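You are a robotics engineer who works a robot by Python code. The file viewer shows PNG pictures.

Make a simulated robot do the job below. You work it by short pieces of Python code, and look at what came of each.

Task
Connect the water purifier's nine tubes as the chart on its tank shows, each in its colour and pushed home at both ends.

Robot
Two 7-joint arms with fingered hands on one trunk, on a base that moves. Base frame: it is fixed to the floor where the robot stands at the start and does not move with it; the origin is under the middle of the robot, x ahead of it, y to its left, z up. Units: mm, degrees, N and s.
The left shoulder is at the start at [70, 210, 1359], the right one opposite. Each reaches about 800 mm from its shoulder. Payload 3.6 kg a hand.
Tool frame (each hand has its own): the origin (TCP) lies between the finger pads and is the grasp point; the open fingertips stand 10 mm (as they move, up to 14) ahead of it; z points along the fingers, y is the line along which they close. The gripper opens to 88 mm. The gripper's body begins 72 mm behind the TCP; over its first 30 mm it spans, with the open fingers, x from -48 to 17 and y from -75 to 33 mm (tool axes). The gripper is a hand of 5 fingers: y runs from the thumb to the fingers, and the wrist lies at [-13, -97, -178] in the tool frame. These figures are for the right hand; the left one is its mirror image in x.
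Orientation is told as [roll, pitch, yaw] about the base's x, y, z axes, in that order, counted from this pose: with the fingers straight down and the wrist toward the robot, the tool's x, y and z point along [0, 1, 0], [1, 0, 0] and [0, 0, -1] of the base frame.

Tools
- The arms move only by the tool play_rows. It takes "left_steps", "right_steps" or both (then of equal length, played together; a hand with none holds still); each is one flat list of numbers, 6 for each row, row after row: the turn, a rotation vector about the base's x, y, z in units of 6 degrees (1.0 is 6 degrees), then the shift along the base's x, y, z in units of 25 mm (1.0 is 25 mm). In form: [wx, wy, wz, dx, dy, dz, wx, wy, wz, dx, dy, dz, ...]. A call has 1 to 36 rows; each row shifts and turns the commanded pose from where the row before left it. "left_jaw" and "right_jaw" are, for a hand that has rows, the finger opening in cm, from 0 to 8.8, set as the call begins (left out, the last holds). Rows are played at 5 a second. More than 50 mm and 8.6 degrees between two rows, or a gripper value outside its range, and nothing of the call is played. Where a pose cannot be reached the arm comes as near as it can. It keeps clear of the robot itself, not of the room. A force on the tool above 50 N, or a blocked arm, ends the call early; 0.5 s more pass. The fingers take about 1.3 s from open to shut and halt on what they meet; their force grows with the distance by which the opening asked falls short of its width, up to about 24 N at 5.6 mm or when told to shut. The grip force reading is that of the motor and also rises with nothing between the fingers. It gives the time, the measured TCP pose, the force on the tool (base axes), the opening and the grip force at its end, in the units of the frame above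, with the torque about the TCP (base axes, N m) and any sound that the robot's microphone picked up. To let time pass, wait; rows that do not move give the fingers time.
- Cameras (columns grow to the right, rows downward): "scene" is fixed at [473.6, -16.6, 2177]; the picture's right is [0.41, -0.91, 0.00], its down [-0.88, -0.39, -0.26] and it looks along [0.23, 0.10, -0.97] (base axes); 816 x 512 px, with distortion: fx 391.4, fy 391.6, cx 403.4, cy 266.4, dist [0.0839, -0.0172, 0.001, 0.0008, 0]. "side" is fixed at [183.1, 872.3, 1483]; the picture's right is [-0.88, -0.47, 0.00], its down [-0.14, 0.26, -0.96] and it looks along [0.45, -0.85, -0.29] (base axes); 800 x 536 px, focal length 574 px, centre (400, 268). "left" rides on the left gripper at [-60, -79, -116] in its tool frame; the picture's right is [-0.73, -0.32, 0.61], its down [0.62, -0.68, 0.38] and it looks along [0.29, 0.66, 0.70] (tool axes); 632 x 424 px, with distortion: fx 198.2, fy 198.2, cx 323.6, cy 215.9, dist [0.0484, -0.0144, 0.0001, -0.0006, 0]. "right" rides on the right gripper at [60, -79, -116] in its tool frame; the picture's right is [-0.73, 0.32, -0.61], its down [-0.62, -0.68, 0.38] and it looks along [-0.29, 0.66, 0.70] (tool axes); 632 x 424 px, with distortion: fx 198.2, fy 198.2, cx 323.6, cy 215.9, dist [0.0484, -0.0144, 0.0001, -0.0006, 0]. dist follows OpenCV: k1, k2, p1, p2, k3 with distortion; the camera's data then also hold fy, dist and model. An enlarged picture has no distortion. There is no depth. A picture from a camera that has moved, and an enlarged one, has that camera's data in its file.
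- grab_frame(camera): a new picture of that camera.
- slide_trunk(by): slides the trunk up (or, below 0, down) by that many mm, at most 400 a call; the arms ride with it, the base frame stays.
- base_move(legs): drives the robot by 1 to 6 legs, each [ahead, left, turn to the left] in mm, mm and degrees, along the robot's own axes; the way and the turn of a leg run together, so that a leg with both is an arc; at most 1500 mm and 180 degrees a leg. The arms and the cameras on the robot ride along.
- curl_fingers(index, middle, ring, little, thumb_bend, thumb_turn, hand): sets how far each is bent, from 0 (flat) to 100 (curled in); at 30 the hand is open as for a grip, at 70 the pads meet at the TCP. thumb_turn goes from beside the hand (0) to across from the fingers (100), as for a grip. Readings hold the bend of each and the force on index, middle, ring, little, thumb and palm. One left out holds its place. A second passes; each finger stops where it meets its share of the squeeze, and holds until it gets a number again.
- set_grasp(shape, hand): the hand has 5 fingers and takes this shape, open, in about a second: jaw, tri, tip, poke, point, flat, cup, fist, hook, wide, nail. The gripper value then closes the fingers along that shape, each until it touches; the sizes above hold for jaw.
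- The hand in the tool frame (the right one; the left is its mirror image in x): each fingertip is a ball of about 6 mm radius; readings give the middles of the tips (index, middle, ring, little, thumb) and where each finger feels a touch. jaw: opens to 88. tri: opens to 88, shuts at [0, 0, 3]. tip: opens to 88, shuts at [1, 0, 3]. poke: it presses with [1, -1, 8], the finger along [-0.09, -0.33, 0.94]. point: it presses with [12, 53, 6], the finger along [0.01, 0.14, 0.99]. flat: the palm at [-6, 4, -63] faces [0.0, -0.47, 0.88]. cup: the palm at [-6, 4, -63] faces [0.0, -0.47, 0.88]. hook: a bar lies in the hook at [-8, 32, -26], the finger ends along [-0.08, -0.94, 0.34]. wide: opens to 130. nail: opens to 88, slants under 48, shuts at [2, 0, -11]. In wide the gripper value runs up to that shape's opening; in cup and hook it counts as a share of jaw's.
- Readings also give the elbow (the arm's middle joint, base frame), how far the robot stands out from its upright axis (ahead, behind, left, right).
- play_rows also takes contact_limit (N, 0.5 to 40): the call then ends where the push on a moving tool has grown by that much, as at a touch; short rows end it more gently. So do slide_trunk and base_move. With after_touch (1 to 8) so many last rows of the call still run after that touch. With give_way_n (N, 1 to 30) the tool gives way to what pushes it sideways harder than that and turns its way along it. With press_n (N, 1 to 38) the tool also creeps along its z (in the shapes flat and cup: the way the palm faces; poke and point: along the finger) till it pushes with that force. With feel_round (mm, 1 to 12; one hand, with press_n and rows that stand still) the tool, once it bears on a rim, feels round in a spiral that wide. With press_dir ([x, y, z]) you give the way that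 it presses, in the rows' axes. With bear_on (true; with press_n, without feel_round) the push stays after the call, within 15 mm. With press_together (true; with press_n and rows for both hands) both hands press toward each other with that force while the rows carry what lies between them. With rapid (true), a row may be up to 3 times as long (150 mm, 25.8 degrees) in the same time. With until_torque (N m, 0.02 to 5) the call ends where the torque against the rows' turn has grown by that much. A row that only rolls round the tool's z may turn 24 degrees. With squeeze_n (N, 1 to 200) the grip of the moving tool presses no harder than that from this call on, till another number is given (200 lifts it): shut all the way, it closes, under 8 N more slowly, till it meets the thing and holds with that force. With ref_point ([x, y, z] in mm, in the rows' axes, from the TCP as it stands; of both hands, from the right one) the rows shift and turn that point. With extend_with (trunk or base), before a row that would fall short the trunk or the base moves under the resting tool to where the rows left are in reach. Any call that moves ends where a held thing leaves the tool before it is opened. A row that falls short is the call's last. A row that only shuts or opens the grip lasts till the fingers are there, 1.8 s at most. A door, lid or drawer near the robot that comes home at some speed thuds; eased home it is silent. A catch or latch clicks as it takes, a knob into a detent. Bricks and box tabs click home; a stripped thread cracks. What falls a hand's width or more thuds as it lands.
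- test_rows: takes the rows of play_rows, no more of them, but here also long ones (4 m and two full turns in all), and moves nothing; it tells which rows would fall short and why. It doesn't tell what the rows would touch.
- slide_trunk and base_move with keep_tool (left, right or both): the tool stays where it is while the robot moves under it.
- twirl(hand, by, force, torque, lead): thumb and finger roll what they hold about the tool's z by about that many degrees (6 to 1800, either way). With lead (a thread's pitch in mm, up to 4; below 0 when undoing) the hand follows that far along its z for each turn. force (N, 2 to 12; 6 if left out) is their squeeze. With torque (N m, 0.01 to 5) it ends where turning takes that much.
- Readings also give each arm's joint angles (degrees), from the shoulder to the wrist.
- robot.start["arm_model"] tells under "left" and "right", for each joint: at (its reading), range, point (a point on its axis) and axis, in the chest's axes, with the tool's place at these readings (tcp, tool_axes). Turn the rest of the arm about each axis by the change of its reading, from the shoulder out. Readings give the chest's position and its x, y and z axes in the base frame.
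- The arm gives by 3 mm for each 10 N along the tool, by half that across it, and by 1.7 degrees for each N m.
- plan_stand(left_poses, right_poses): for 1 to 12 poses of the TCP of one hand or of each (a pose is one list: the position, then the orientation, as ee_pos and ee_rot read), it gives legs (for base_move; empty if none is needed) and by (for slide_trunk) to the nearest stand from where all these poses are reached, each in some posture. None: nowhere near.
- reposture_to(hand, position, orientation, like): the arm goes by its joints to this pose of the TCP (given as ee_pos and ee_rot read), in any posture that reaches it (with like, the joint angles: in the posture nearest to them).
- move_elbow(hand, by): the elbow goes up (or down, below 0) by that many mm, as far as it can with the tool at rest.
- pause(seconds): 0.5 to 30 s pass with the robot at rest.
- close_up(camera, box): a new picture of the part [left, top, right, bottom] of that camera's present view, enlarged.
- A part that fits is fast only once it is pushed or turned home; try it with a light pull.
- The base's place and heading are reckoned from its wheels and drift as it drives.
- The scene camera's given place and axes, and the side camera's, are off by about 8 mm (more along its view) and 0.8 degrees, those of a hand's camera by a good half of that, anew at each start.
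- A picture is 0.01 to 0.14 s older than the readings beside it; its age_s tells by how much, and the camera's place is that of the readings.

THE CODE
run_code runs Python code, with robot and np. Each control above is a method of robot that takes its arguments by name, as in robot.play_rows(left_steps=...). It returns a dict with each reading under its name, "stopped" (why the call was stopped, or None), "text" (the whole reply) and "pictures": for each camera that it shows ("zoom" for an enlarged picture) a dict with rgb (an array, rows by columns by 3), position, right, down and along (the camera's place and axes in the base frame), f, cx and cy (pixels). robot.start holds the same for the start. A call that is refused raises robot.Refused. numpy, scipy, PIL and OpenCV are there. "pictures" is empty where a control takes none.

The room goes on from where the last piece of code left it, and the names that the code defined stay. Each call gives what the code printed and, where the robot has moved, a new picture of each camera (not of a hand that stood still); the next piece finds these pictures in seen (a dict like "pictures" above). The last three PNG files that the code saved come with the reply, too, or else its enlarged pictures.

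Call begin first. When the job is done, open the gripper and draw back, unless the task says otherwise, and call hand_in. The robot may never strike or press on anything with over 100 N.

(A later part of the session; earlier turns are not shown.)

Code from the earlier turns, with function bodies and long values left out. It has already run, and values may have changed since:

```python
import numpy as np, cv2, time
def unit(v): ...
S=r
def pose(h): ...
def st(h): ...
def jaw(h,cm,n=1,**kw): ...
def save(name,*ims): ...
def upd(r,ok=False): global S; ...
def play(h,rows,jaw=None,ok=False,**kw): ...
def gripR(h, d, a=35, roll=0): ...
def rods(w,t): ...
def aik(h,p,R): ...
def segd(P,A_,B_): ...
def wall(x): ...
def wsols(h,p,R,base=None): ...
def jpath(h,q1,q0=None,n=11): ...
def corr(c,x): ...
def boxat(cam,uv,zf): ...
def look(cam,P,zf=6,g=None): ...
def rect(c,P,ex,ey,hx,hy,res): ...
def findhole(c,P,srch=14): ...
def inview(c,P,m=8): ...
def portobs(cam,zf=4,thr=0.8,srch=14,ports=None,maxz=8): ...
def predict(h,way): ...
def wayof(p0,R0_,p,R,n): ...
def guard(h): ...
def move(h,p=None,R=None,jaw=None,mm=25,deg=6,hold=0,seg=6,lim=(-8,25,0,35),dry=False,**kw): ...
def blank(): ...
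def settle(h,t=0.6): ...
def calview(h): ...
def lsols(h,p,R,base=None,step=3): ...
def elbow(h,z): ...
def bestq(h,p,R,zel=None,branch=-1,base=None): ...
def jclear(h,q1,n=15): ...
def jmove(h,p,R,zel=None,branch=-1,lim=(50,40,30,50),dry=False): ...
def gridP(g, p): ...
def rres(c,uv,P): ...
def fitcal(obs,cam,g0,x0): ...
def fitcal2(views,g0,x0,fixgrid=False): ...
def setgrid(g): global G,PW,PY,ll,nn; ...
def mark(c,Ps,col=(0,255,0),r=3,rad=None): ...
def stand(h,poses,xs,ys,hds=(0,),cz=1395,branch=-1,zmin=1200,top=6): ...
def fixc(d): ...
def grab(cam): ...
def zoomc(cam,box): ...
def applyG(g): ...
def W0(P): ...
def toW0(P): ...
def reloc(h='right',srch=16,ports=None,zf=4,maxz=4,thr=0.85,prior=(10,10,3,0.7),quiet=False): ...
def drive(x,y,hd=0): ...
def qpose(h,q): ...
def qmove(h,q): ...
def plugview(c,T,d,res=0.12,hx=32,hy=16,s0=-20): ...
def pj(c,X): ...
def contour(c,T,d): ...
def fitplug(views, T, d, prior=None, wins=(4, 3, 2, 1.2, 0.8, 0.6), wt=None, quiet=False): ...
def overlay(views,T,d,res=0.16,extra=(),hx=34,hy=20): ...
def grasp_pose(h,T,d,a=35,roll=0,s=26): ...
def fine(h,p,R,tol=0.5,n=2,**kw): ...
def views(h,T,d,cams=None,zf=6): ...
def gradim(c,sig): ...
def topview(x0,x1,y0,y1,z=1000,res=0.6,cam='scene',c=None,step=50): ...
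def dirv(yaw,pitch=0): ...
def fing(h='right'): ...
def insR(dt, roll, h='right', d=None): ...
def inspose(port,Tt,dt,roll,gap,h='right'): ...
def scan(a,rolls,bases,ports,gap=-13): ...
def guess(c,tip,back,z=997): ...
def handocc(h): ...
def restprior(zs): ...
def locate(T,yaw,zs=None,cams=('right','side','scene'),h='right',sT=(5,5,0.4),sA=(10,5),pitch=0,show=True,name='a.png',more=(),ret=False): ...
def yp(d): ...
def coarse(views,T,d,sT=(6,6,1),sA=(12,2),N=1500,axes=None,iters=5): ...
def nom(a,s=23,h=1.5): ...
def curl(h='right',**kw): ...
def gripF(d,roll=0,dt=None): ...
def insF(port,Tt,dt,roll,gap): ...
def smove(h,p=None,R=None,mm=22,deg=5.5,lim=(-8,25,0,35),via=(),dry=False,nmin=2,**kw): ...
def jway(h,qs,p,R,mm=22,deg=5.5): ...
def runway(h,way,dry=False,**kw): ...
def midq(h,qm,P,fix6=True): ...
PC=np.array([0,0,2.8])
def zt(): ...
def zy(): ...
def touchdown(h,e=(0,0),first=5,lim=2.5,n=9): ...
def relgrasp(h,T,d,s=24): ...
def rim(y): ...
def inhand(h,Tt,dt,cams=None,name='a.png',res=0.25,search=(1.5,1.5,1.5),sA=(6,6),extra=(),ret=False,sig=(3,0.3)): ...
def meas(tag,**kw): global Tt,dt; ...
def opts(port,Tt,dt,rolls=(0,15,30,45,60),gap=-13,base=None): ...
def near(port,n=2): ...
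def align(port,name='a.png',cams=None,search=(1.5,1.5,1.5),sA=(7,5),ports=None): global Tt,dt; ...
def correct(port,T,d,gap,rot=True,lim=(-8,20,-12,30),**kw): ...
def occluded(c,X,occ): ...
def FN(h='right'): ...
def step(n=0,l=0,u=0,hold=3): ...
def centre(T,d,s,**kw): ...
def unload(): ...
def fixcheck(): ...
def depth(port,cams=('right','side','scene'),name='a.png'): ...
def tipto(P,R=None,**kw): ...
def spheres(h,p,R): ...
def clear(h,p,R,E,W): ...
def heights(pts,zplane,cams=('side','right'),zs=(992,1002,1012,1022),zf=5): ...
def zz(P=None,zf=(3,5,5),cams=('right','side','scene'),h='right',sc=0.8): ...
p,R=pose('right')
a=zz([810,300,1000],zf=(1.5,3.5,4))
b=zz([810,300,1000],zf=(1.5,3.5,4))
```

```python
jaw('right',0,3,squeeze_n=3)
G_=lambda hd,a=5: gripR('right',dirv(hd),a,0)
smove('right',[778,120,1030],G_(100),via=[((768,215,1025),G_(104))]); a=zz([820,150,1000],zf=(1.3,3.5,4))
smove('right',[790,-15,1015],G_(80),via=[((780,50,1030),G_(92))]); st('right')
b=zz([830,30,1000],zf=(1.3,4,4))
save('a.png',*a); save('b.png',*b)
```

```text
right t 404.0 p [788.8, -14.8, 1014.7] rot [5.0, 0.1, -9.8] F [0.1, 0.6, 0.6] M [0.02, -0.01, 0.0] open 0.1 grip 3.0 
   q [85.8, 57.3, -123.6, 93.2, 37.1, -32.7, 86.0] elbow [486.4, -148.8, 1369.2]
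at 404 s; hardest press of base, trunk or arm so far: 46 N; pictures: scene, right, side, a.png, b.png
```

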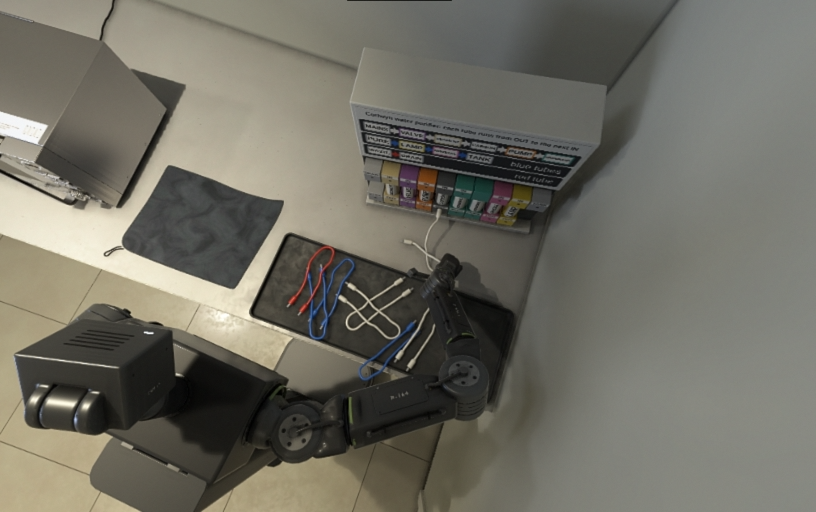

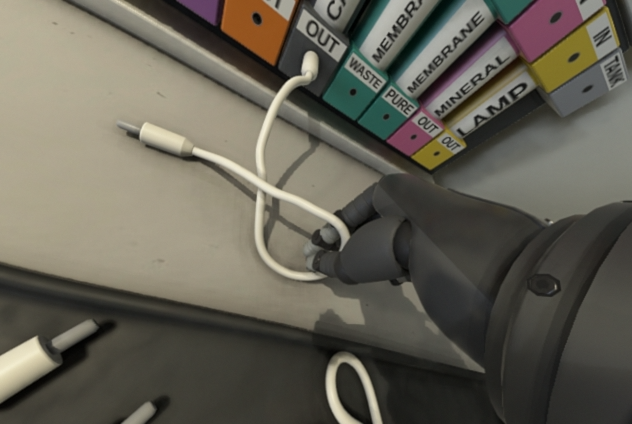

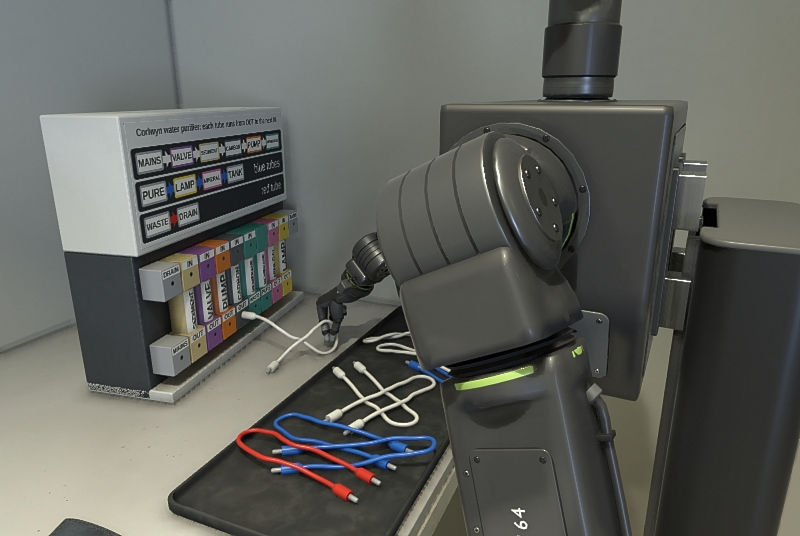

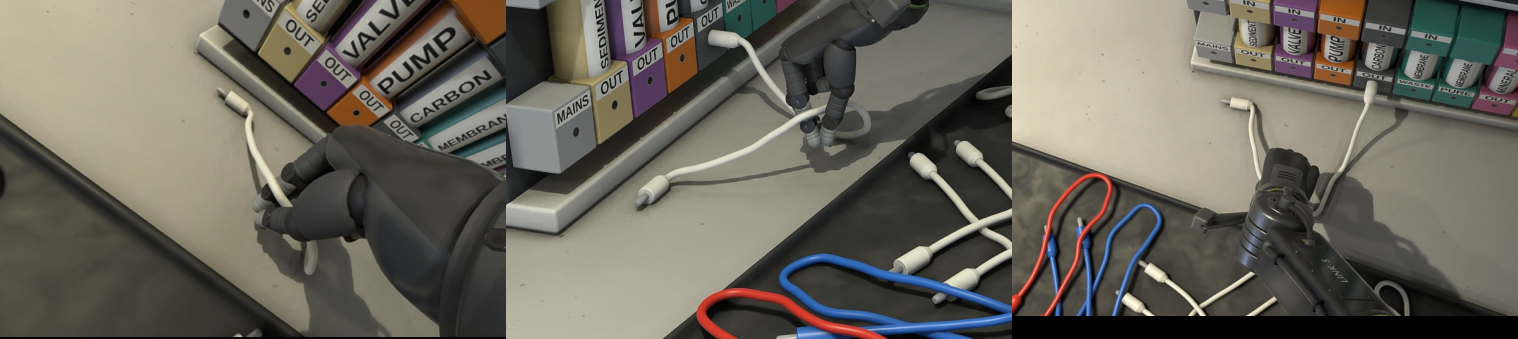

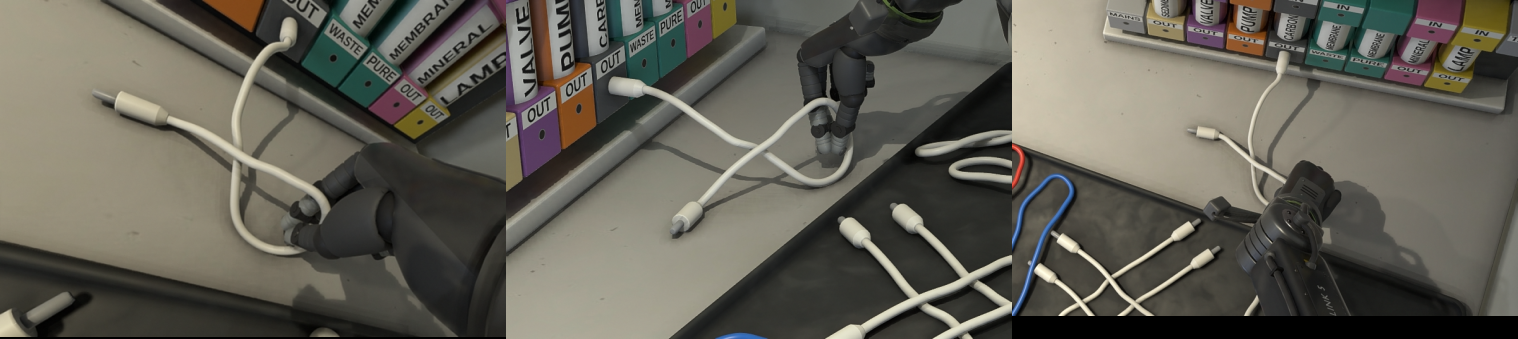

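```python
p,R=pose('right')
smove('right',[790,-15,1001],R,contact_limit=3,ok=True)
jaw('right',0.8,3); a=zz([830,30,1000],zf=(1.3,4,4)); jaw('right',1.8,3)
smove('right',[790,-15,1085],R,mm=8); st('right')
b=zz([830,30,1000],zf=(1.5,4,4))
save('a.png',*a); save('b.png',*b)
```

```text
right t 410.8 p [789.9, -15.6, 1084.7] rot [4.8, 0.4, -9.8] F [0.2, -0.3, 0.9] M [0.01, -0.01, 0.01] open 18.1 grip 0.0 
   q [95.5, 62.1, -122.4, 100.2, 49.2, -39.7, 74.3] elbow [468.1, -158.6, 1400.2]
at 411 s; hardest press of base, trunk or arm so far: 46 N; pictures: scene, right, side, a.png, b.png
```

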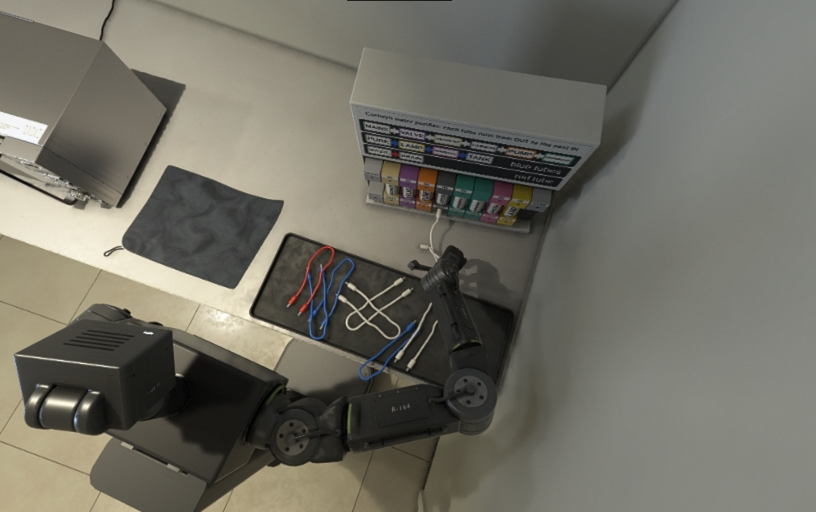

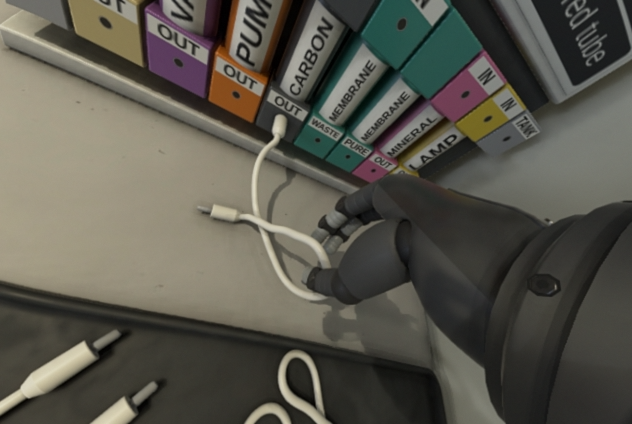

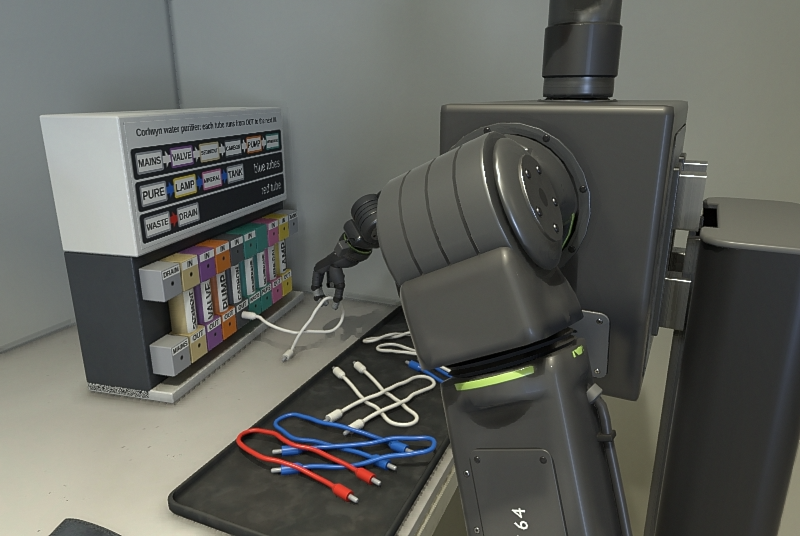

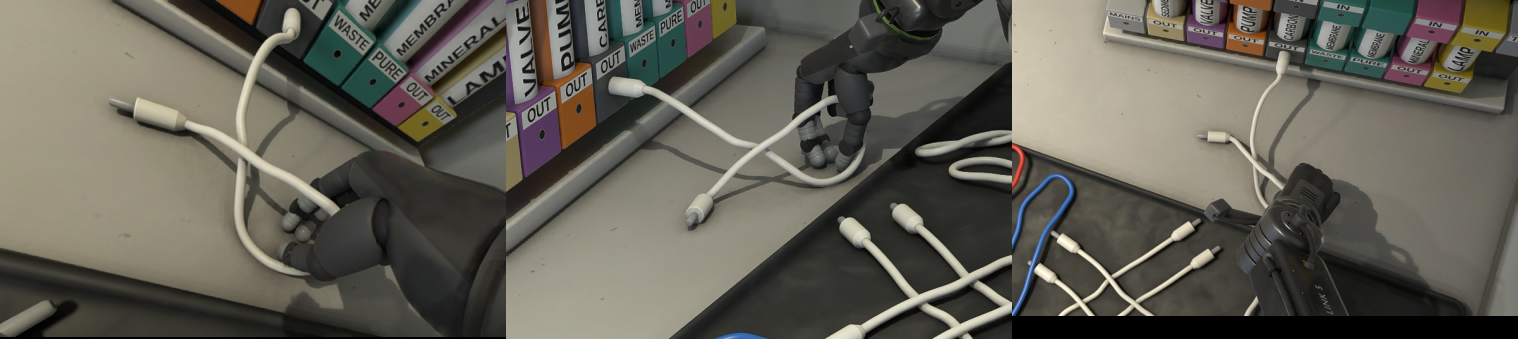

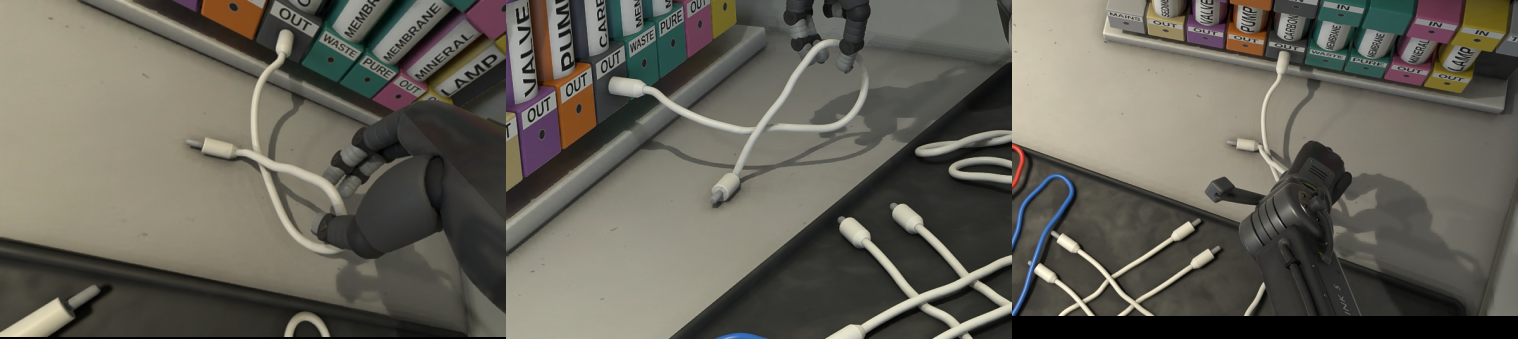

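```python
p,R=pose('right')
smove('right',[792,-12,1060],R,mm=10); jaw('right',4.5,4); a=zz([830,30,1000],zf=(1.3,4,4))
smove('right',[795,0,1120],R,mm=10); st('right')
b=zz([830,30,1000],zf=(1.5,4,4))
save('a.png',*a); save('b.png',*b)
```

```text
right t 416.2 p [794.7, -0.8, 1117.3] rot [4.8, 0.4, -9.8] F [-0.1, 0.1, 0.2] M [-0.02, -0.01, -0.02] open 44.4 grip 0.1 
   q [100.3, 61.5, -122.4, 102.9, 53.1, -43.7, 73.2] elbow [473.0, -159.3, 1413.4]
at 416 s; hardest press of base, trunk or arm so far: 46 N; pictures: scene, right, side, a.png, b.png
```

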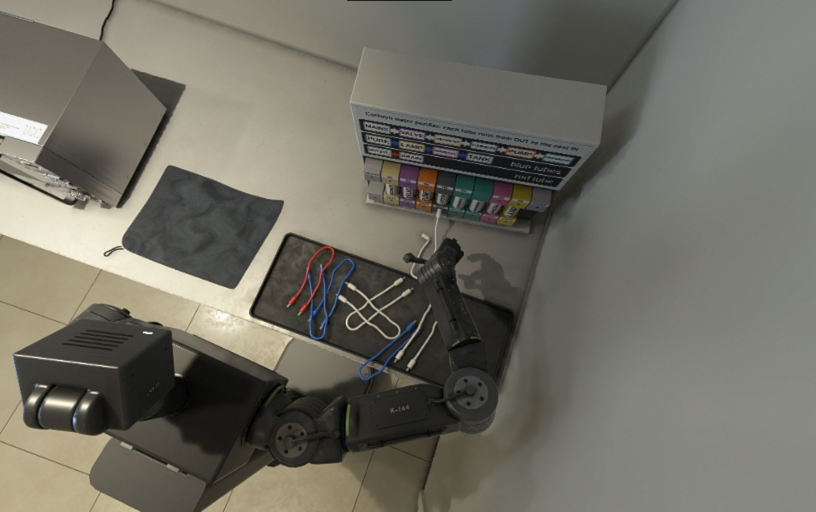

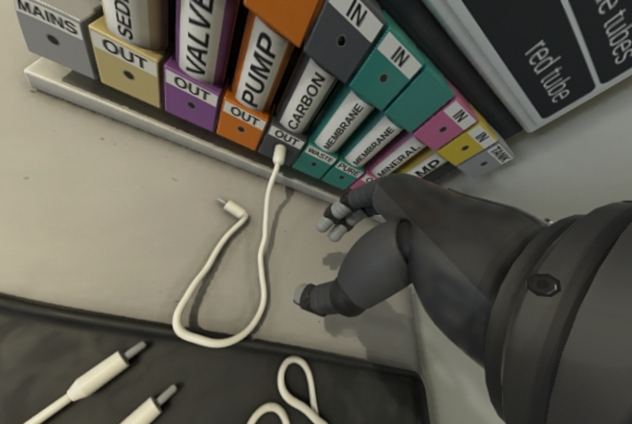

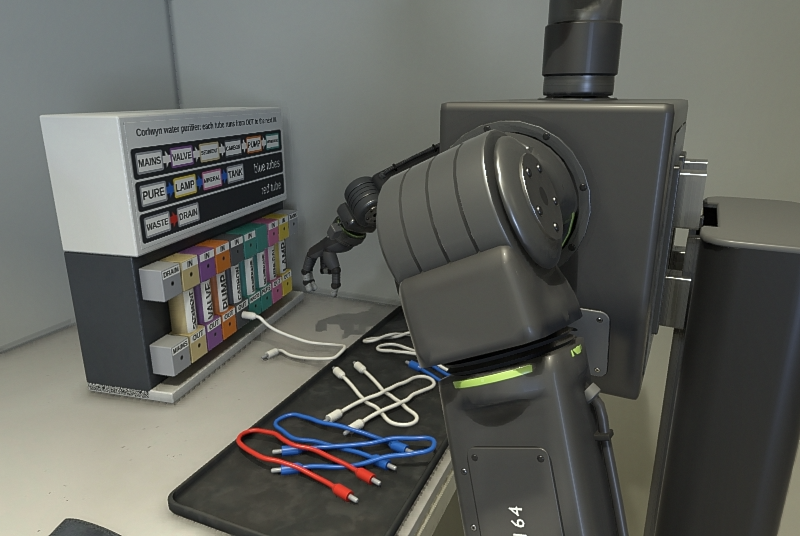

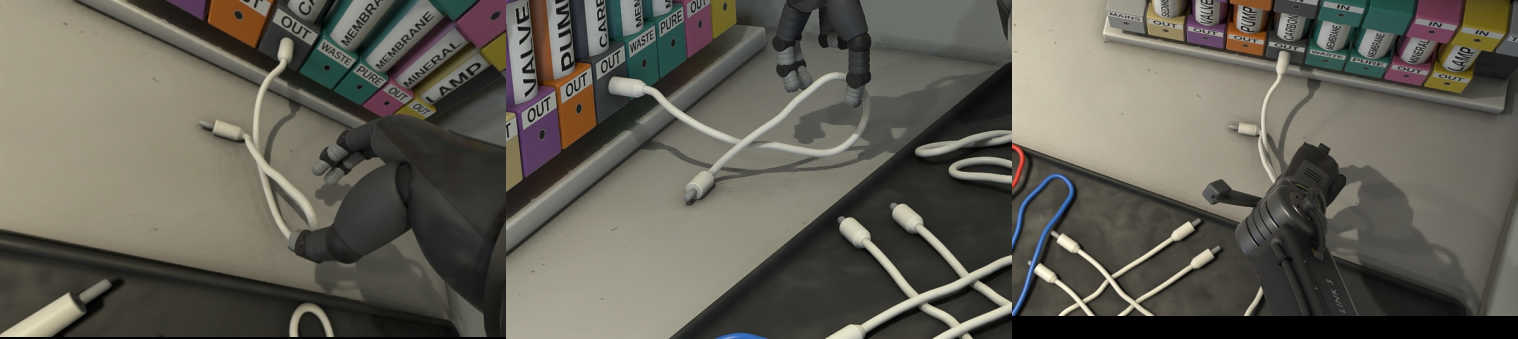

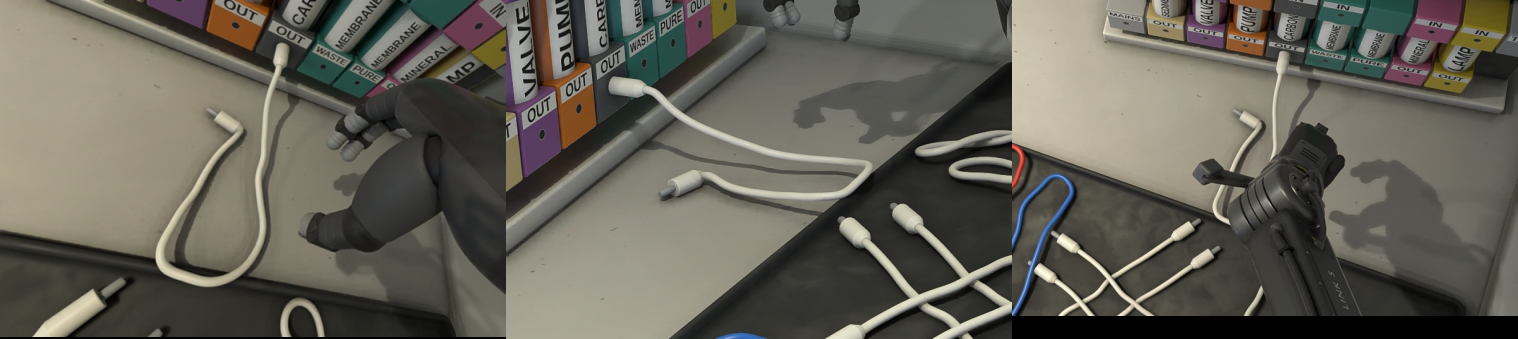

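```python
reloc(srch=6,zf=4,maxz=3,prior=(2,2,2,0.2))
c=look('scene',[860,90,996],6)
im=topview(800,940,20,160,z=996,res=0.25,c=c,step=20); save('b.png',im)
c=look('right',[860,90,996],3); save('c.png',topview(800,940,20,160,z=996,res=0.25,c=c,step=20))
```

```text
reloc 6 holes, change [ 1.06  0.14 -1.15 -0.1 ] rms 0.03 G [ 904.1   254.34 1058.32   12.24]
at 416 s; hardest press of base, trunk or arm so far: 46 N; pictures: b.png, c.png
```

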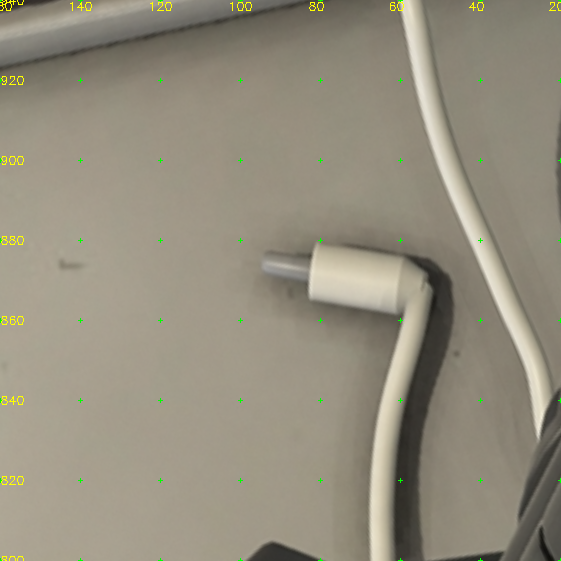

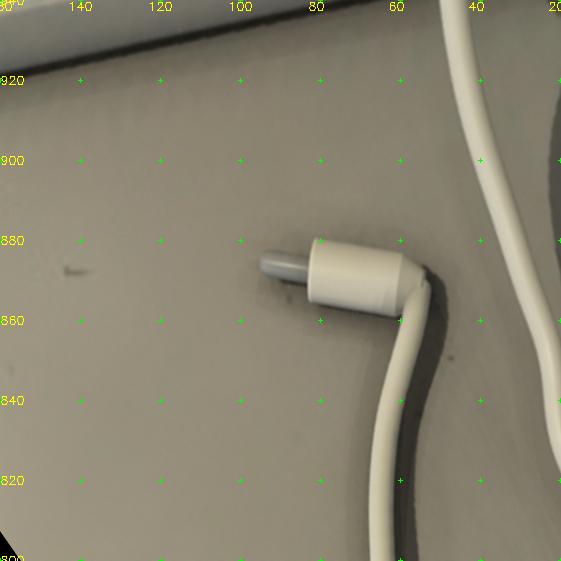

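```python
def flat(d): return unit([d[0],d[1],0])
def hover(T,d,a=13,s=24,hz=18,via=(),op=2.4,**kw):
    R=gripR('right',flat(d),a,-2); C=T-d*s; p=C-R@PC+[0,0,hz]
    return smove('right',p,R,via=list(via)+[(p+[0,0,25],R)],jaw=op,**kw)
def reloc_plug(T,d,zs,sT=(2,2,0.4),sA=(5,3),**kw):
    y_,p_=np.degrees(np.arctan2(d[1],d[0])),np.degrees(np.arcsin(d[2]))
    return locate(T,y_,zs,sT=sT,sA=sA,pitch=p_,**kw)
T,d=locate([874,95,996],83,zt(),sT=(2,2,0.5))
hover(T,d); st('right')
T,d=reloc_plug(T,d,zt()); print(relgrasp('right',T,d))
save('b.png',*zz(T-d*24,zf=(2.5,6,6)))
```

```text
fit T [875.19  94.49 995.3 ] d [0.17 0.98 0.01] yaw 80.0 pitch 0.5 ['right 71/72/75', 'side 58/68/77', 'scene 45/65/75']
  off target by 8.7 mm 1.6 deg [-0.83 -0.45  8.66]
right t 418.8 p [870.0, 69.8, 1024.5] rot [13.0, -3.5, -10.5] F [-4.0, -1.8, 12.7] M [-0.22, -0.64, -0.15] open 26.1 grip 0.1 
   q [80.3, 41.9, -115.2, 77.2, 41.6, -28.5, 88.4] elbow [548.3, -86.0, 1343.3]
fit T [885.44  92.29 994.87] d [ 0.43  0.9  -0.  ] yaw 64.5 pitch -0.1 ['right 10/15/77', 'side 17/30/77', 'scene 4/10/75']
[-5.01  3.07 26.64]
at 419 s; hardest press of base, trunk or arm so far: 46 N; pictures: scene, right, side, a.png, b.png
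```

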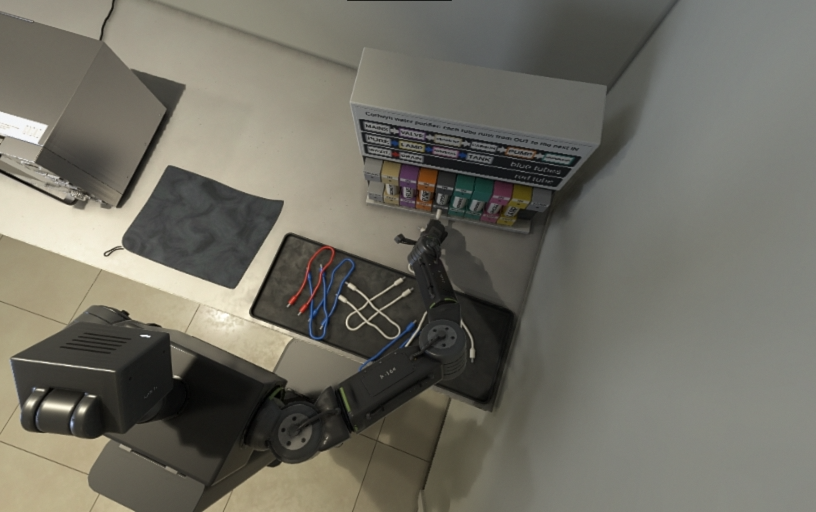

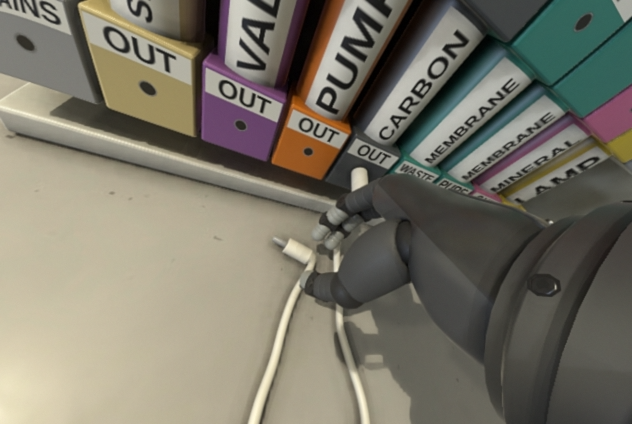

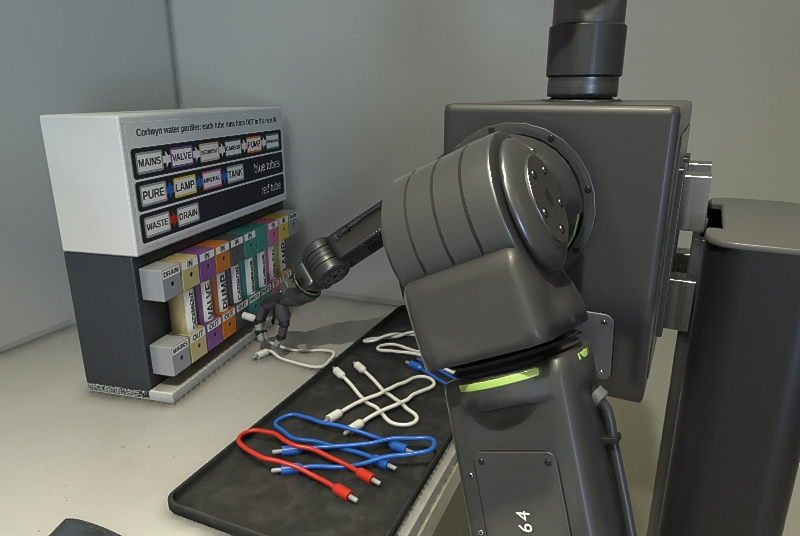

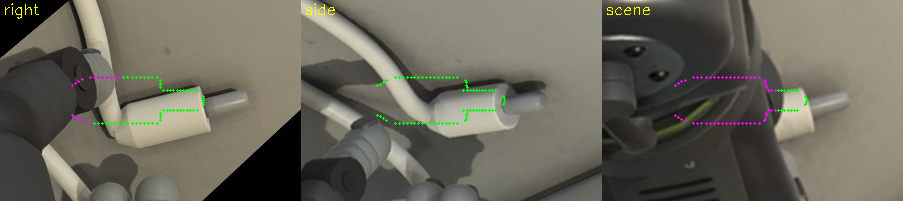

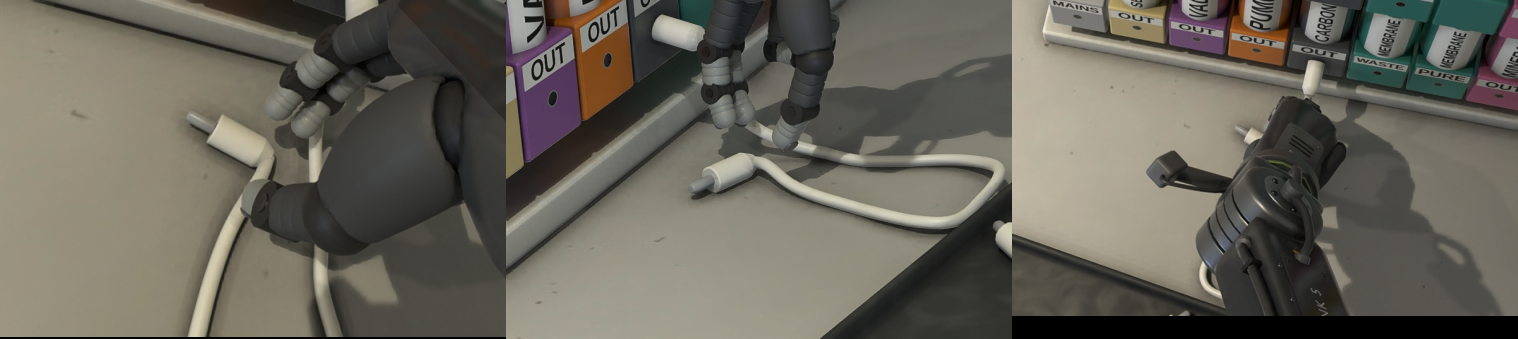

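```python
p,R=pose('right'); smove('right',p+[-12,0,50],R,mm=12); st('right'); print(S['chest position'], S['right_fingertips'], S['right_bend'])
c=look('right',[875,90,996],3); save('c.png',topview(800,940,20,160,z=996,res=0.25,c=c,step=20))
im=depth(('B',4))
```

```text
off target by 6.8 mm 1.5 deg [ 0.8  0.9 -6.7]
right t 420.6 p [858.8, 70.7, 1067.8] rot [12.9, -2.0, -10.2] F [0.2, -0.8, -0.3] M [0.0, -0.01, -0.01] open 25.6 grip 0.1 
   q [87.9, 46.3, -117.4, 86.5, 47.3, -33.1, 85.5] elbow [532.6, -103.5, 1376.8]
[237.1, 309.2, 1397.3] [[8.0, 17.8, 3.1], [-7.0, 18.5, 3.5], [-20.6, -5.8, -47.2], [-30.7, -7.0, -51.4], [0.4, -18.7, 2.8]] [59.0, 59.0, 95.0, 96.0, 58.0, 100.0]
fit T [ 958.49   61.24 1058.56] d [0.98 0.18 0.04] yaw 10.7 pitch 2.1 ['right 2/3/67', 'side 50/50/69', 'scene 39/39/73']
('B', 4) depth 12.21
at 421 s; hardest press of base, trunk or arm so far: 46 N; pictures: scene, right, side, c.png, a.png
```

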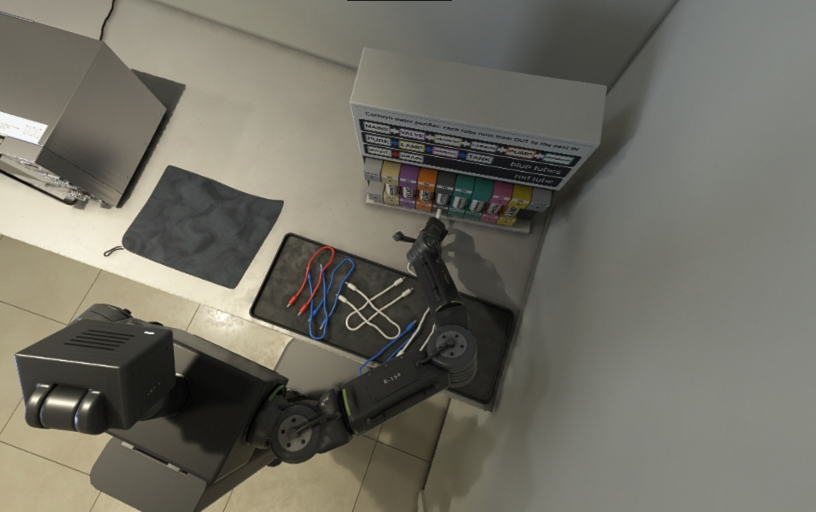

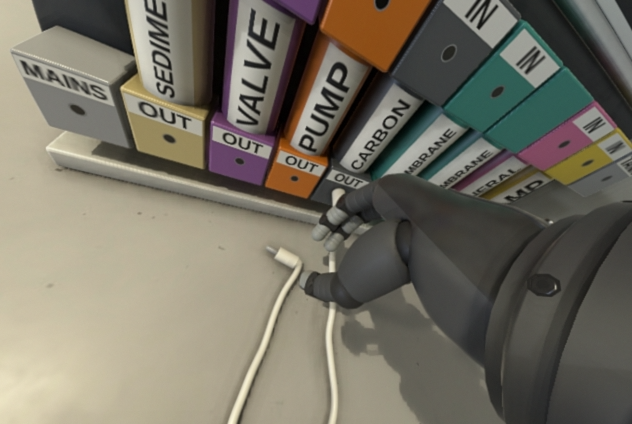

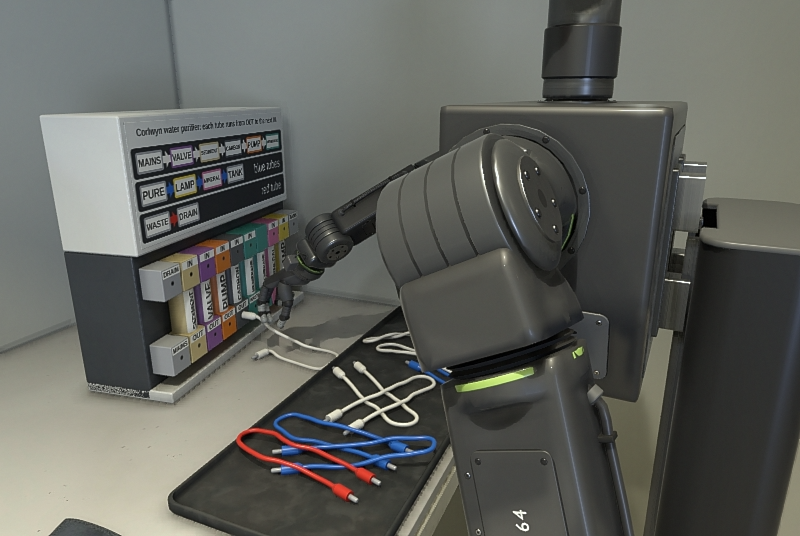

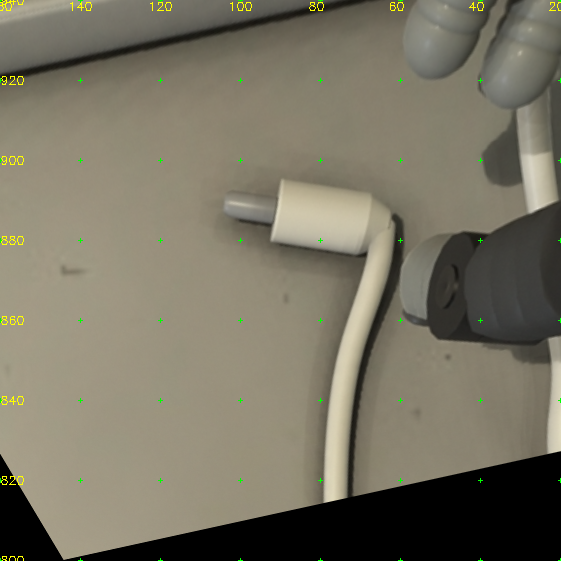

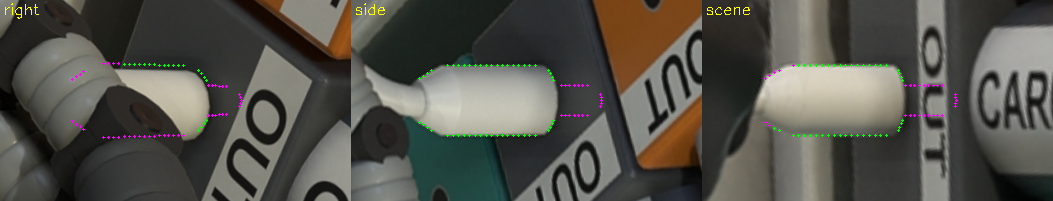

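```python
R=G_(25,10); Pp=np.array([826,75.5,zt()+7.5])-R@PC
smove('right',Pp+[0,0,14],R,via=[(Pp+[0,0,60],G_(40,10))],jaw=2.0); st('right')
a=zz(Pp,zf=(2.5,6,6))
e=Pp-pose('right')[0]; touchdown('right',e[:2],first=7,lim=2); st('right')
play('right',[[0]*6]*4,0,squeeze_n=4,press_n=2,press_dir=[0,0,-1]); fing(); st('right')
b=zz(Pp,zf=(2.5,6,6)); save('a.png',*a); save('b.png',*b)
```

```text
right t 423.4 p [826.6, 75.3, 1013.1] rot [9.8, -0.2, -65.1] F [-0.3, 0.0, -0.9] M [0.0, 0.0, 0.03] open 21.1 grip 0.0 
   q [79.5, 31.2, -114.3, 81.6, 46.4, -75.3, 137.3] elbow [572.4, -36.0, 1335.9]
  >> stopped in row 7 (right hand): the force on the tool changed by as much as was asked; the commanded pose now lies on the row's line, as far along as the tool got
right t 425.4 p [825.6, 75.2, 1000.4] rot [9.8, -0.2, -65.1] F [0.5, -0.3, 0.8] M [0.0, -0.01, -0.03] open 21.1 grip 0.0 
   q [78.0, 30.7, -114.2, 80.1, 45.4, -74.5, 137.5] elbow [570.7, -37.4, 1325.8]
  tips [[6.2, -0.3, 2.9], [-5.4, 1.1, 5.1], [0.5, -8.4, 4.8]] touch [[-10.2, 2.0, 10.7]] f [0.1, 1.6, 0.1, 0.0, 0.0, 0.0] open 0.0 grip 3.6 t 427.6
right t 427.6 p [824.6, 75.0, 1003.4] rot [9.8, -0.2, -65.1] F [0.4, -0.4, 2.9] M [-0.03, 0.05, 0.03] open 0.0 grip 3.6 
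   q [78.1, 30.8, -114.1, 80.3, 45.5, -74.6, 137.4] elbow [570.5, -34.9, 1329.1]
at 428 s; hardest press of base, trunk or arm so far: 46 N; pictures: scene, right, side, a.png, b.png
```

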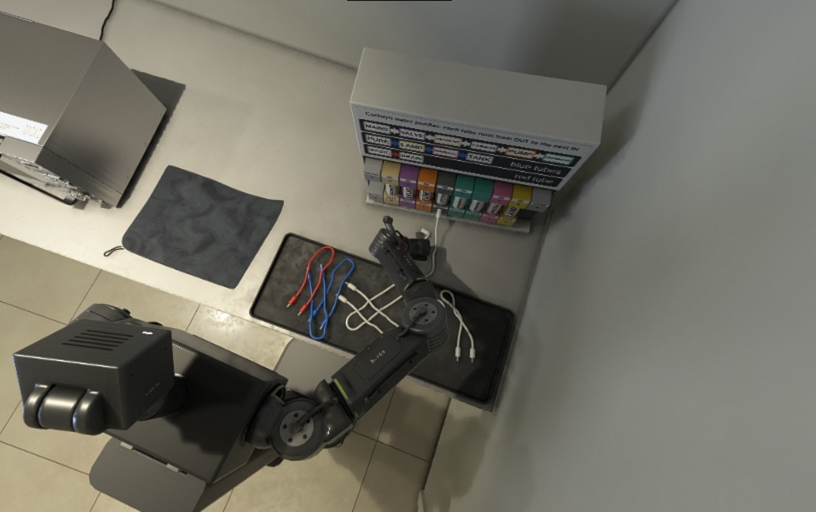

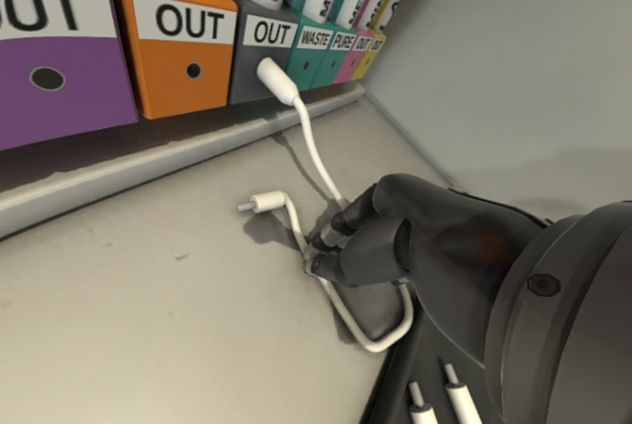

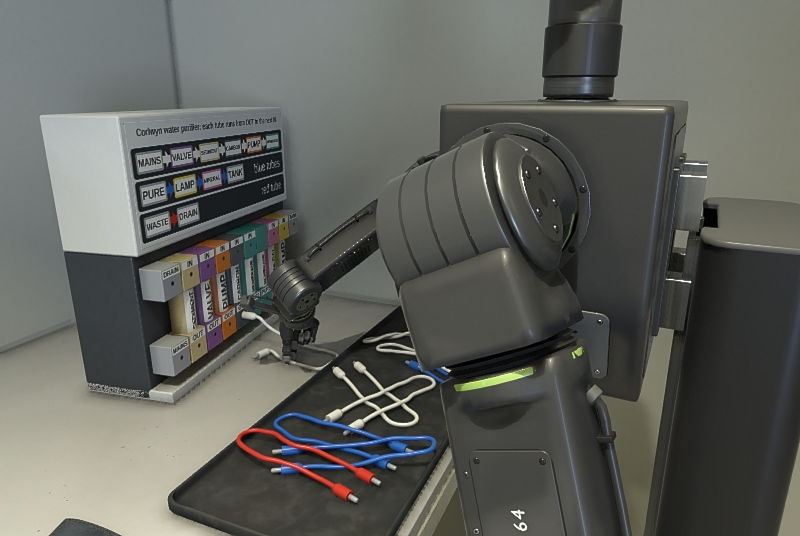

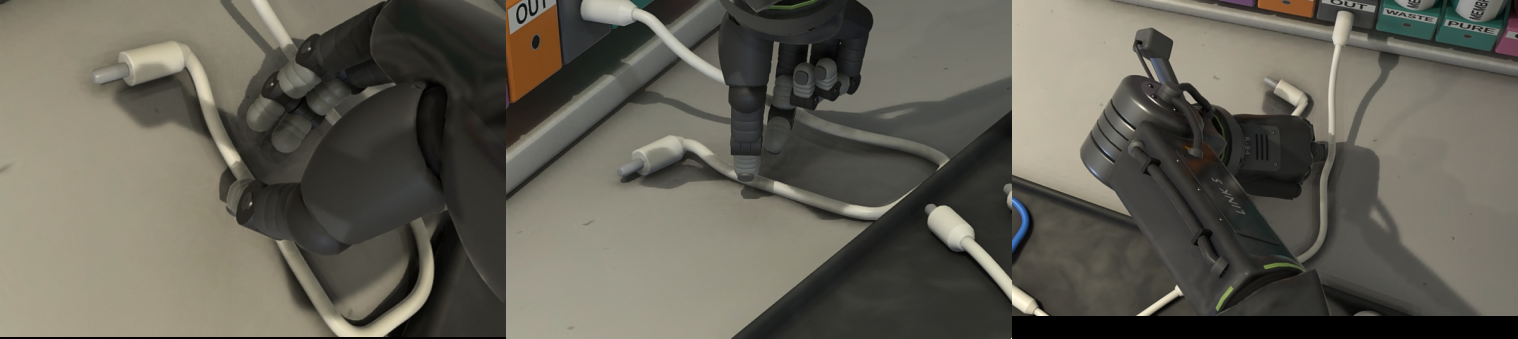

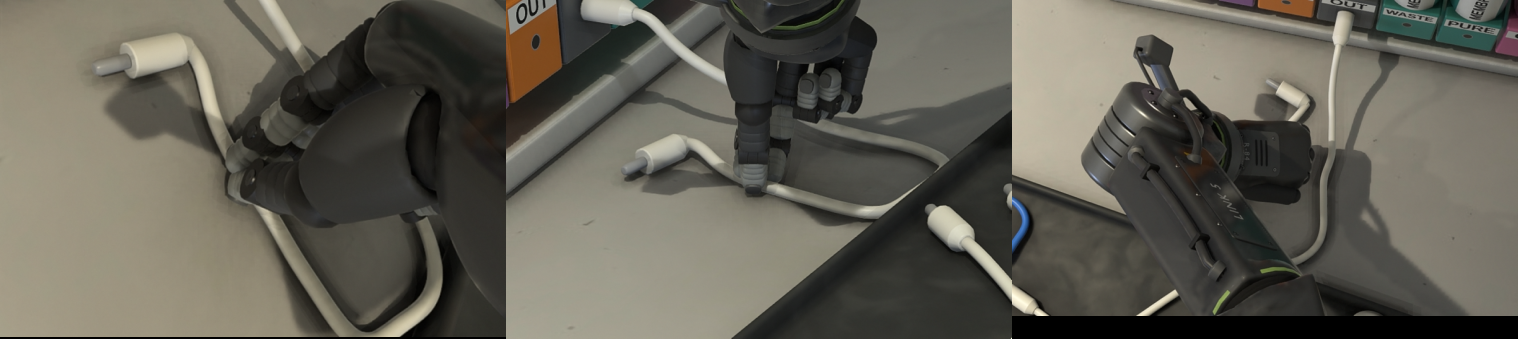

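```python
p,R=pose('right'); smove('right',p+[0,0,35],R,jaw=2.0); elbow('right',1400)
upd(robot.set_grasp(shape='nail',hand='right')); jaw('right',1.8,5); fing()
R=G_(18,0); ft=np.array(S['right_fingertips']); NC=(ft[0]+ft[4])/2; print(NC)
smove('right',np.array([826,75.5,zt()+6+12])-R@NC,R); st('right')
a=zz([826,75,995],zf=(2.5,6,6))
e=np.array([826,75.5,0])-(pose('right')[0]+R@NC); touchdown('right',e[:2],first=5,lim=2.5); st('right')
play('right',[[0]*6]*5,0,squeeze_n=5,press_n=3,press_dir=[0,0,-1]); fing(); st('right')
b=zz([826,75,995],zf=(2.5,6,6)); save('a.png',*a); save('b.png',*b)
```

```text
tips [[1.7, 14.6, -10.6], [-7.3, -2.1, -39.8], [1.9, -16.5, -11.8]] touch [] f [0.0, 0.0, 0.0, 0.0, 0.0, 0.0] open 19.3 grip 0.0 t 433.3
[  1.8   -0.95 -11.2 ]
right t 435.5 p [823.3, 73.4, 996.2] rot [0.3, 0.0, -71.8] F [0.1, -0.5, 0.0] M [0.02, 0.0, 0.03] open 19.3 grip 0.1 
   q [85.4, 19.0, -130.0, 67.4, 69.3, -72.2, 134.1] elbow [599.8, 20.5, 1356.1]
  >> stopped in row 7 (right hand): the force on the tool changed by as much as was asked; the commanded pose now lies on the row's line, as far along as the tool got
right t 437.4 p [825.6, 73.2, 985.8] rot [0.4, 0.0, -71.8] F [0.3, 0.3, 1.5] M [0.02, 0.02, 0.02] open 18.7 grip 0.2 
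   q [83.7, 18.3, -129.6, 65.1, 68.8, -71.4, 133.6] elbow [597.2, 25.3, 1345.6]
  tips [[3.7, 5.0, -9.6], [-7.7, -2.6, -45.8], [2.1, -9.5, -11.0]] touch [[6.5, 3.9, -4.1], [-0.2, -5.7, -4.2]] f [1.5, 0.1, 0.1, 0.0, 0.9, 0.0] open 0.6 grip 4.6 t 439.5
right t 439.5 p [825.3, 73.2, 986.2] rot [0.3, -0.1, -71.9] F [-1.3, -0.9, 1.8] M [-0.02, 0.0, -0.02] open 0.6 grip 4.6 
   q [83.7, 18.2, -129.6, 65.0, 68.8, -71.5, 133.5] elbow [597.2, 25.3, 1345.6]
at 439 s; hardest press of base, trunk or arm so far: 46 N; pictures: scene, right, side, a.png, b.png
```

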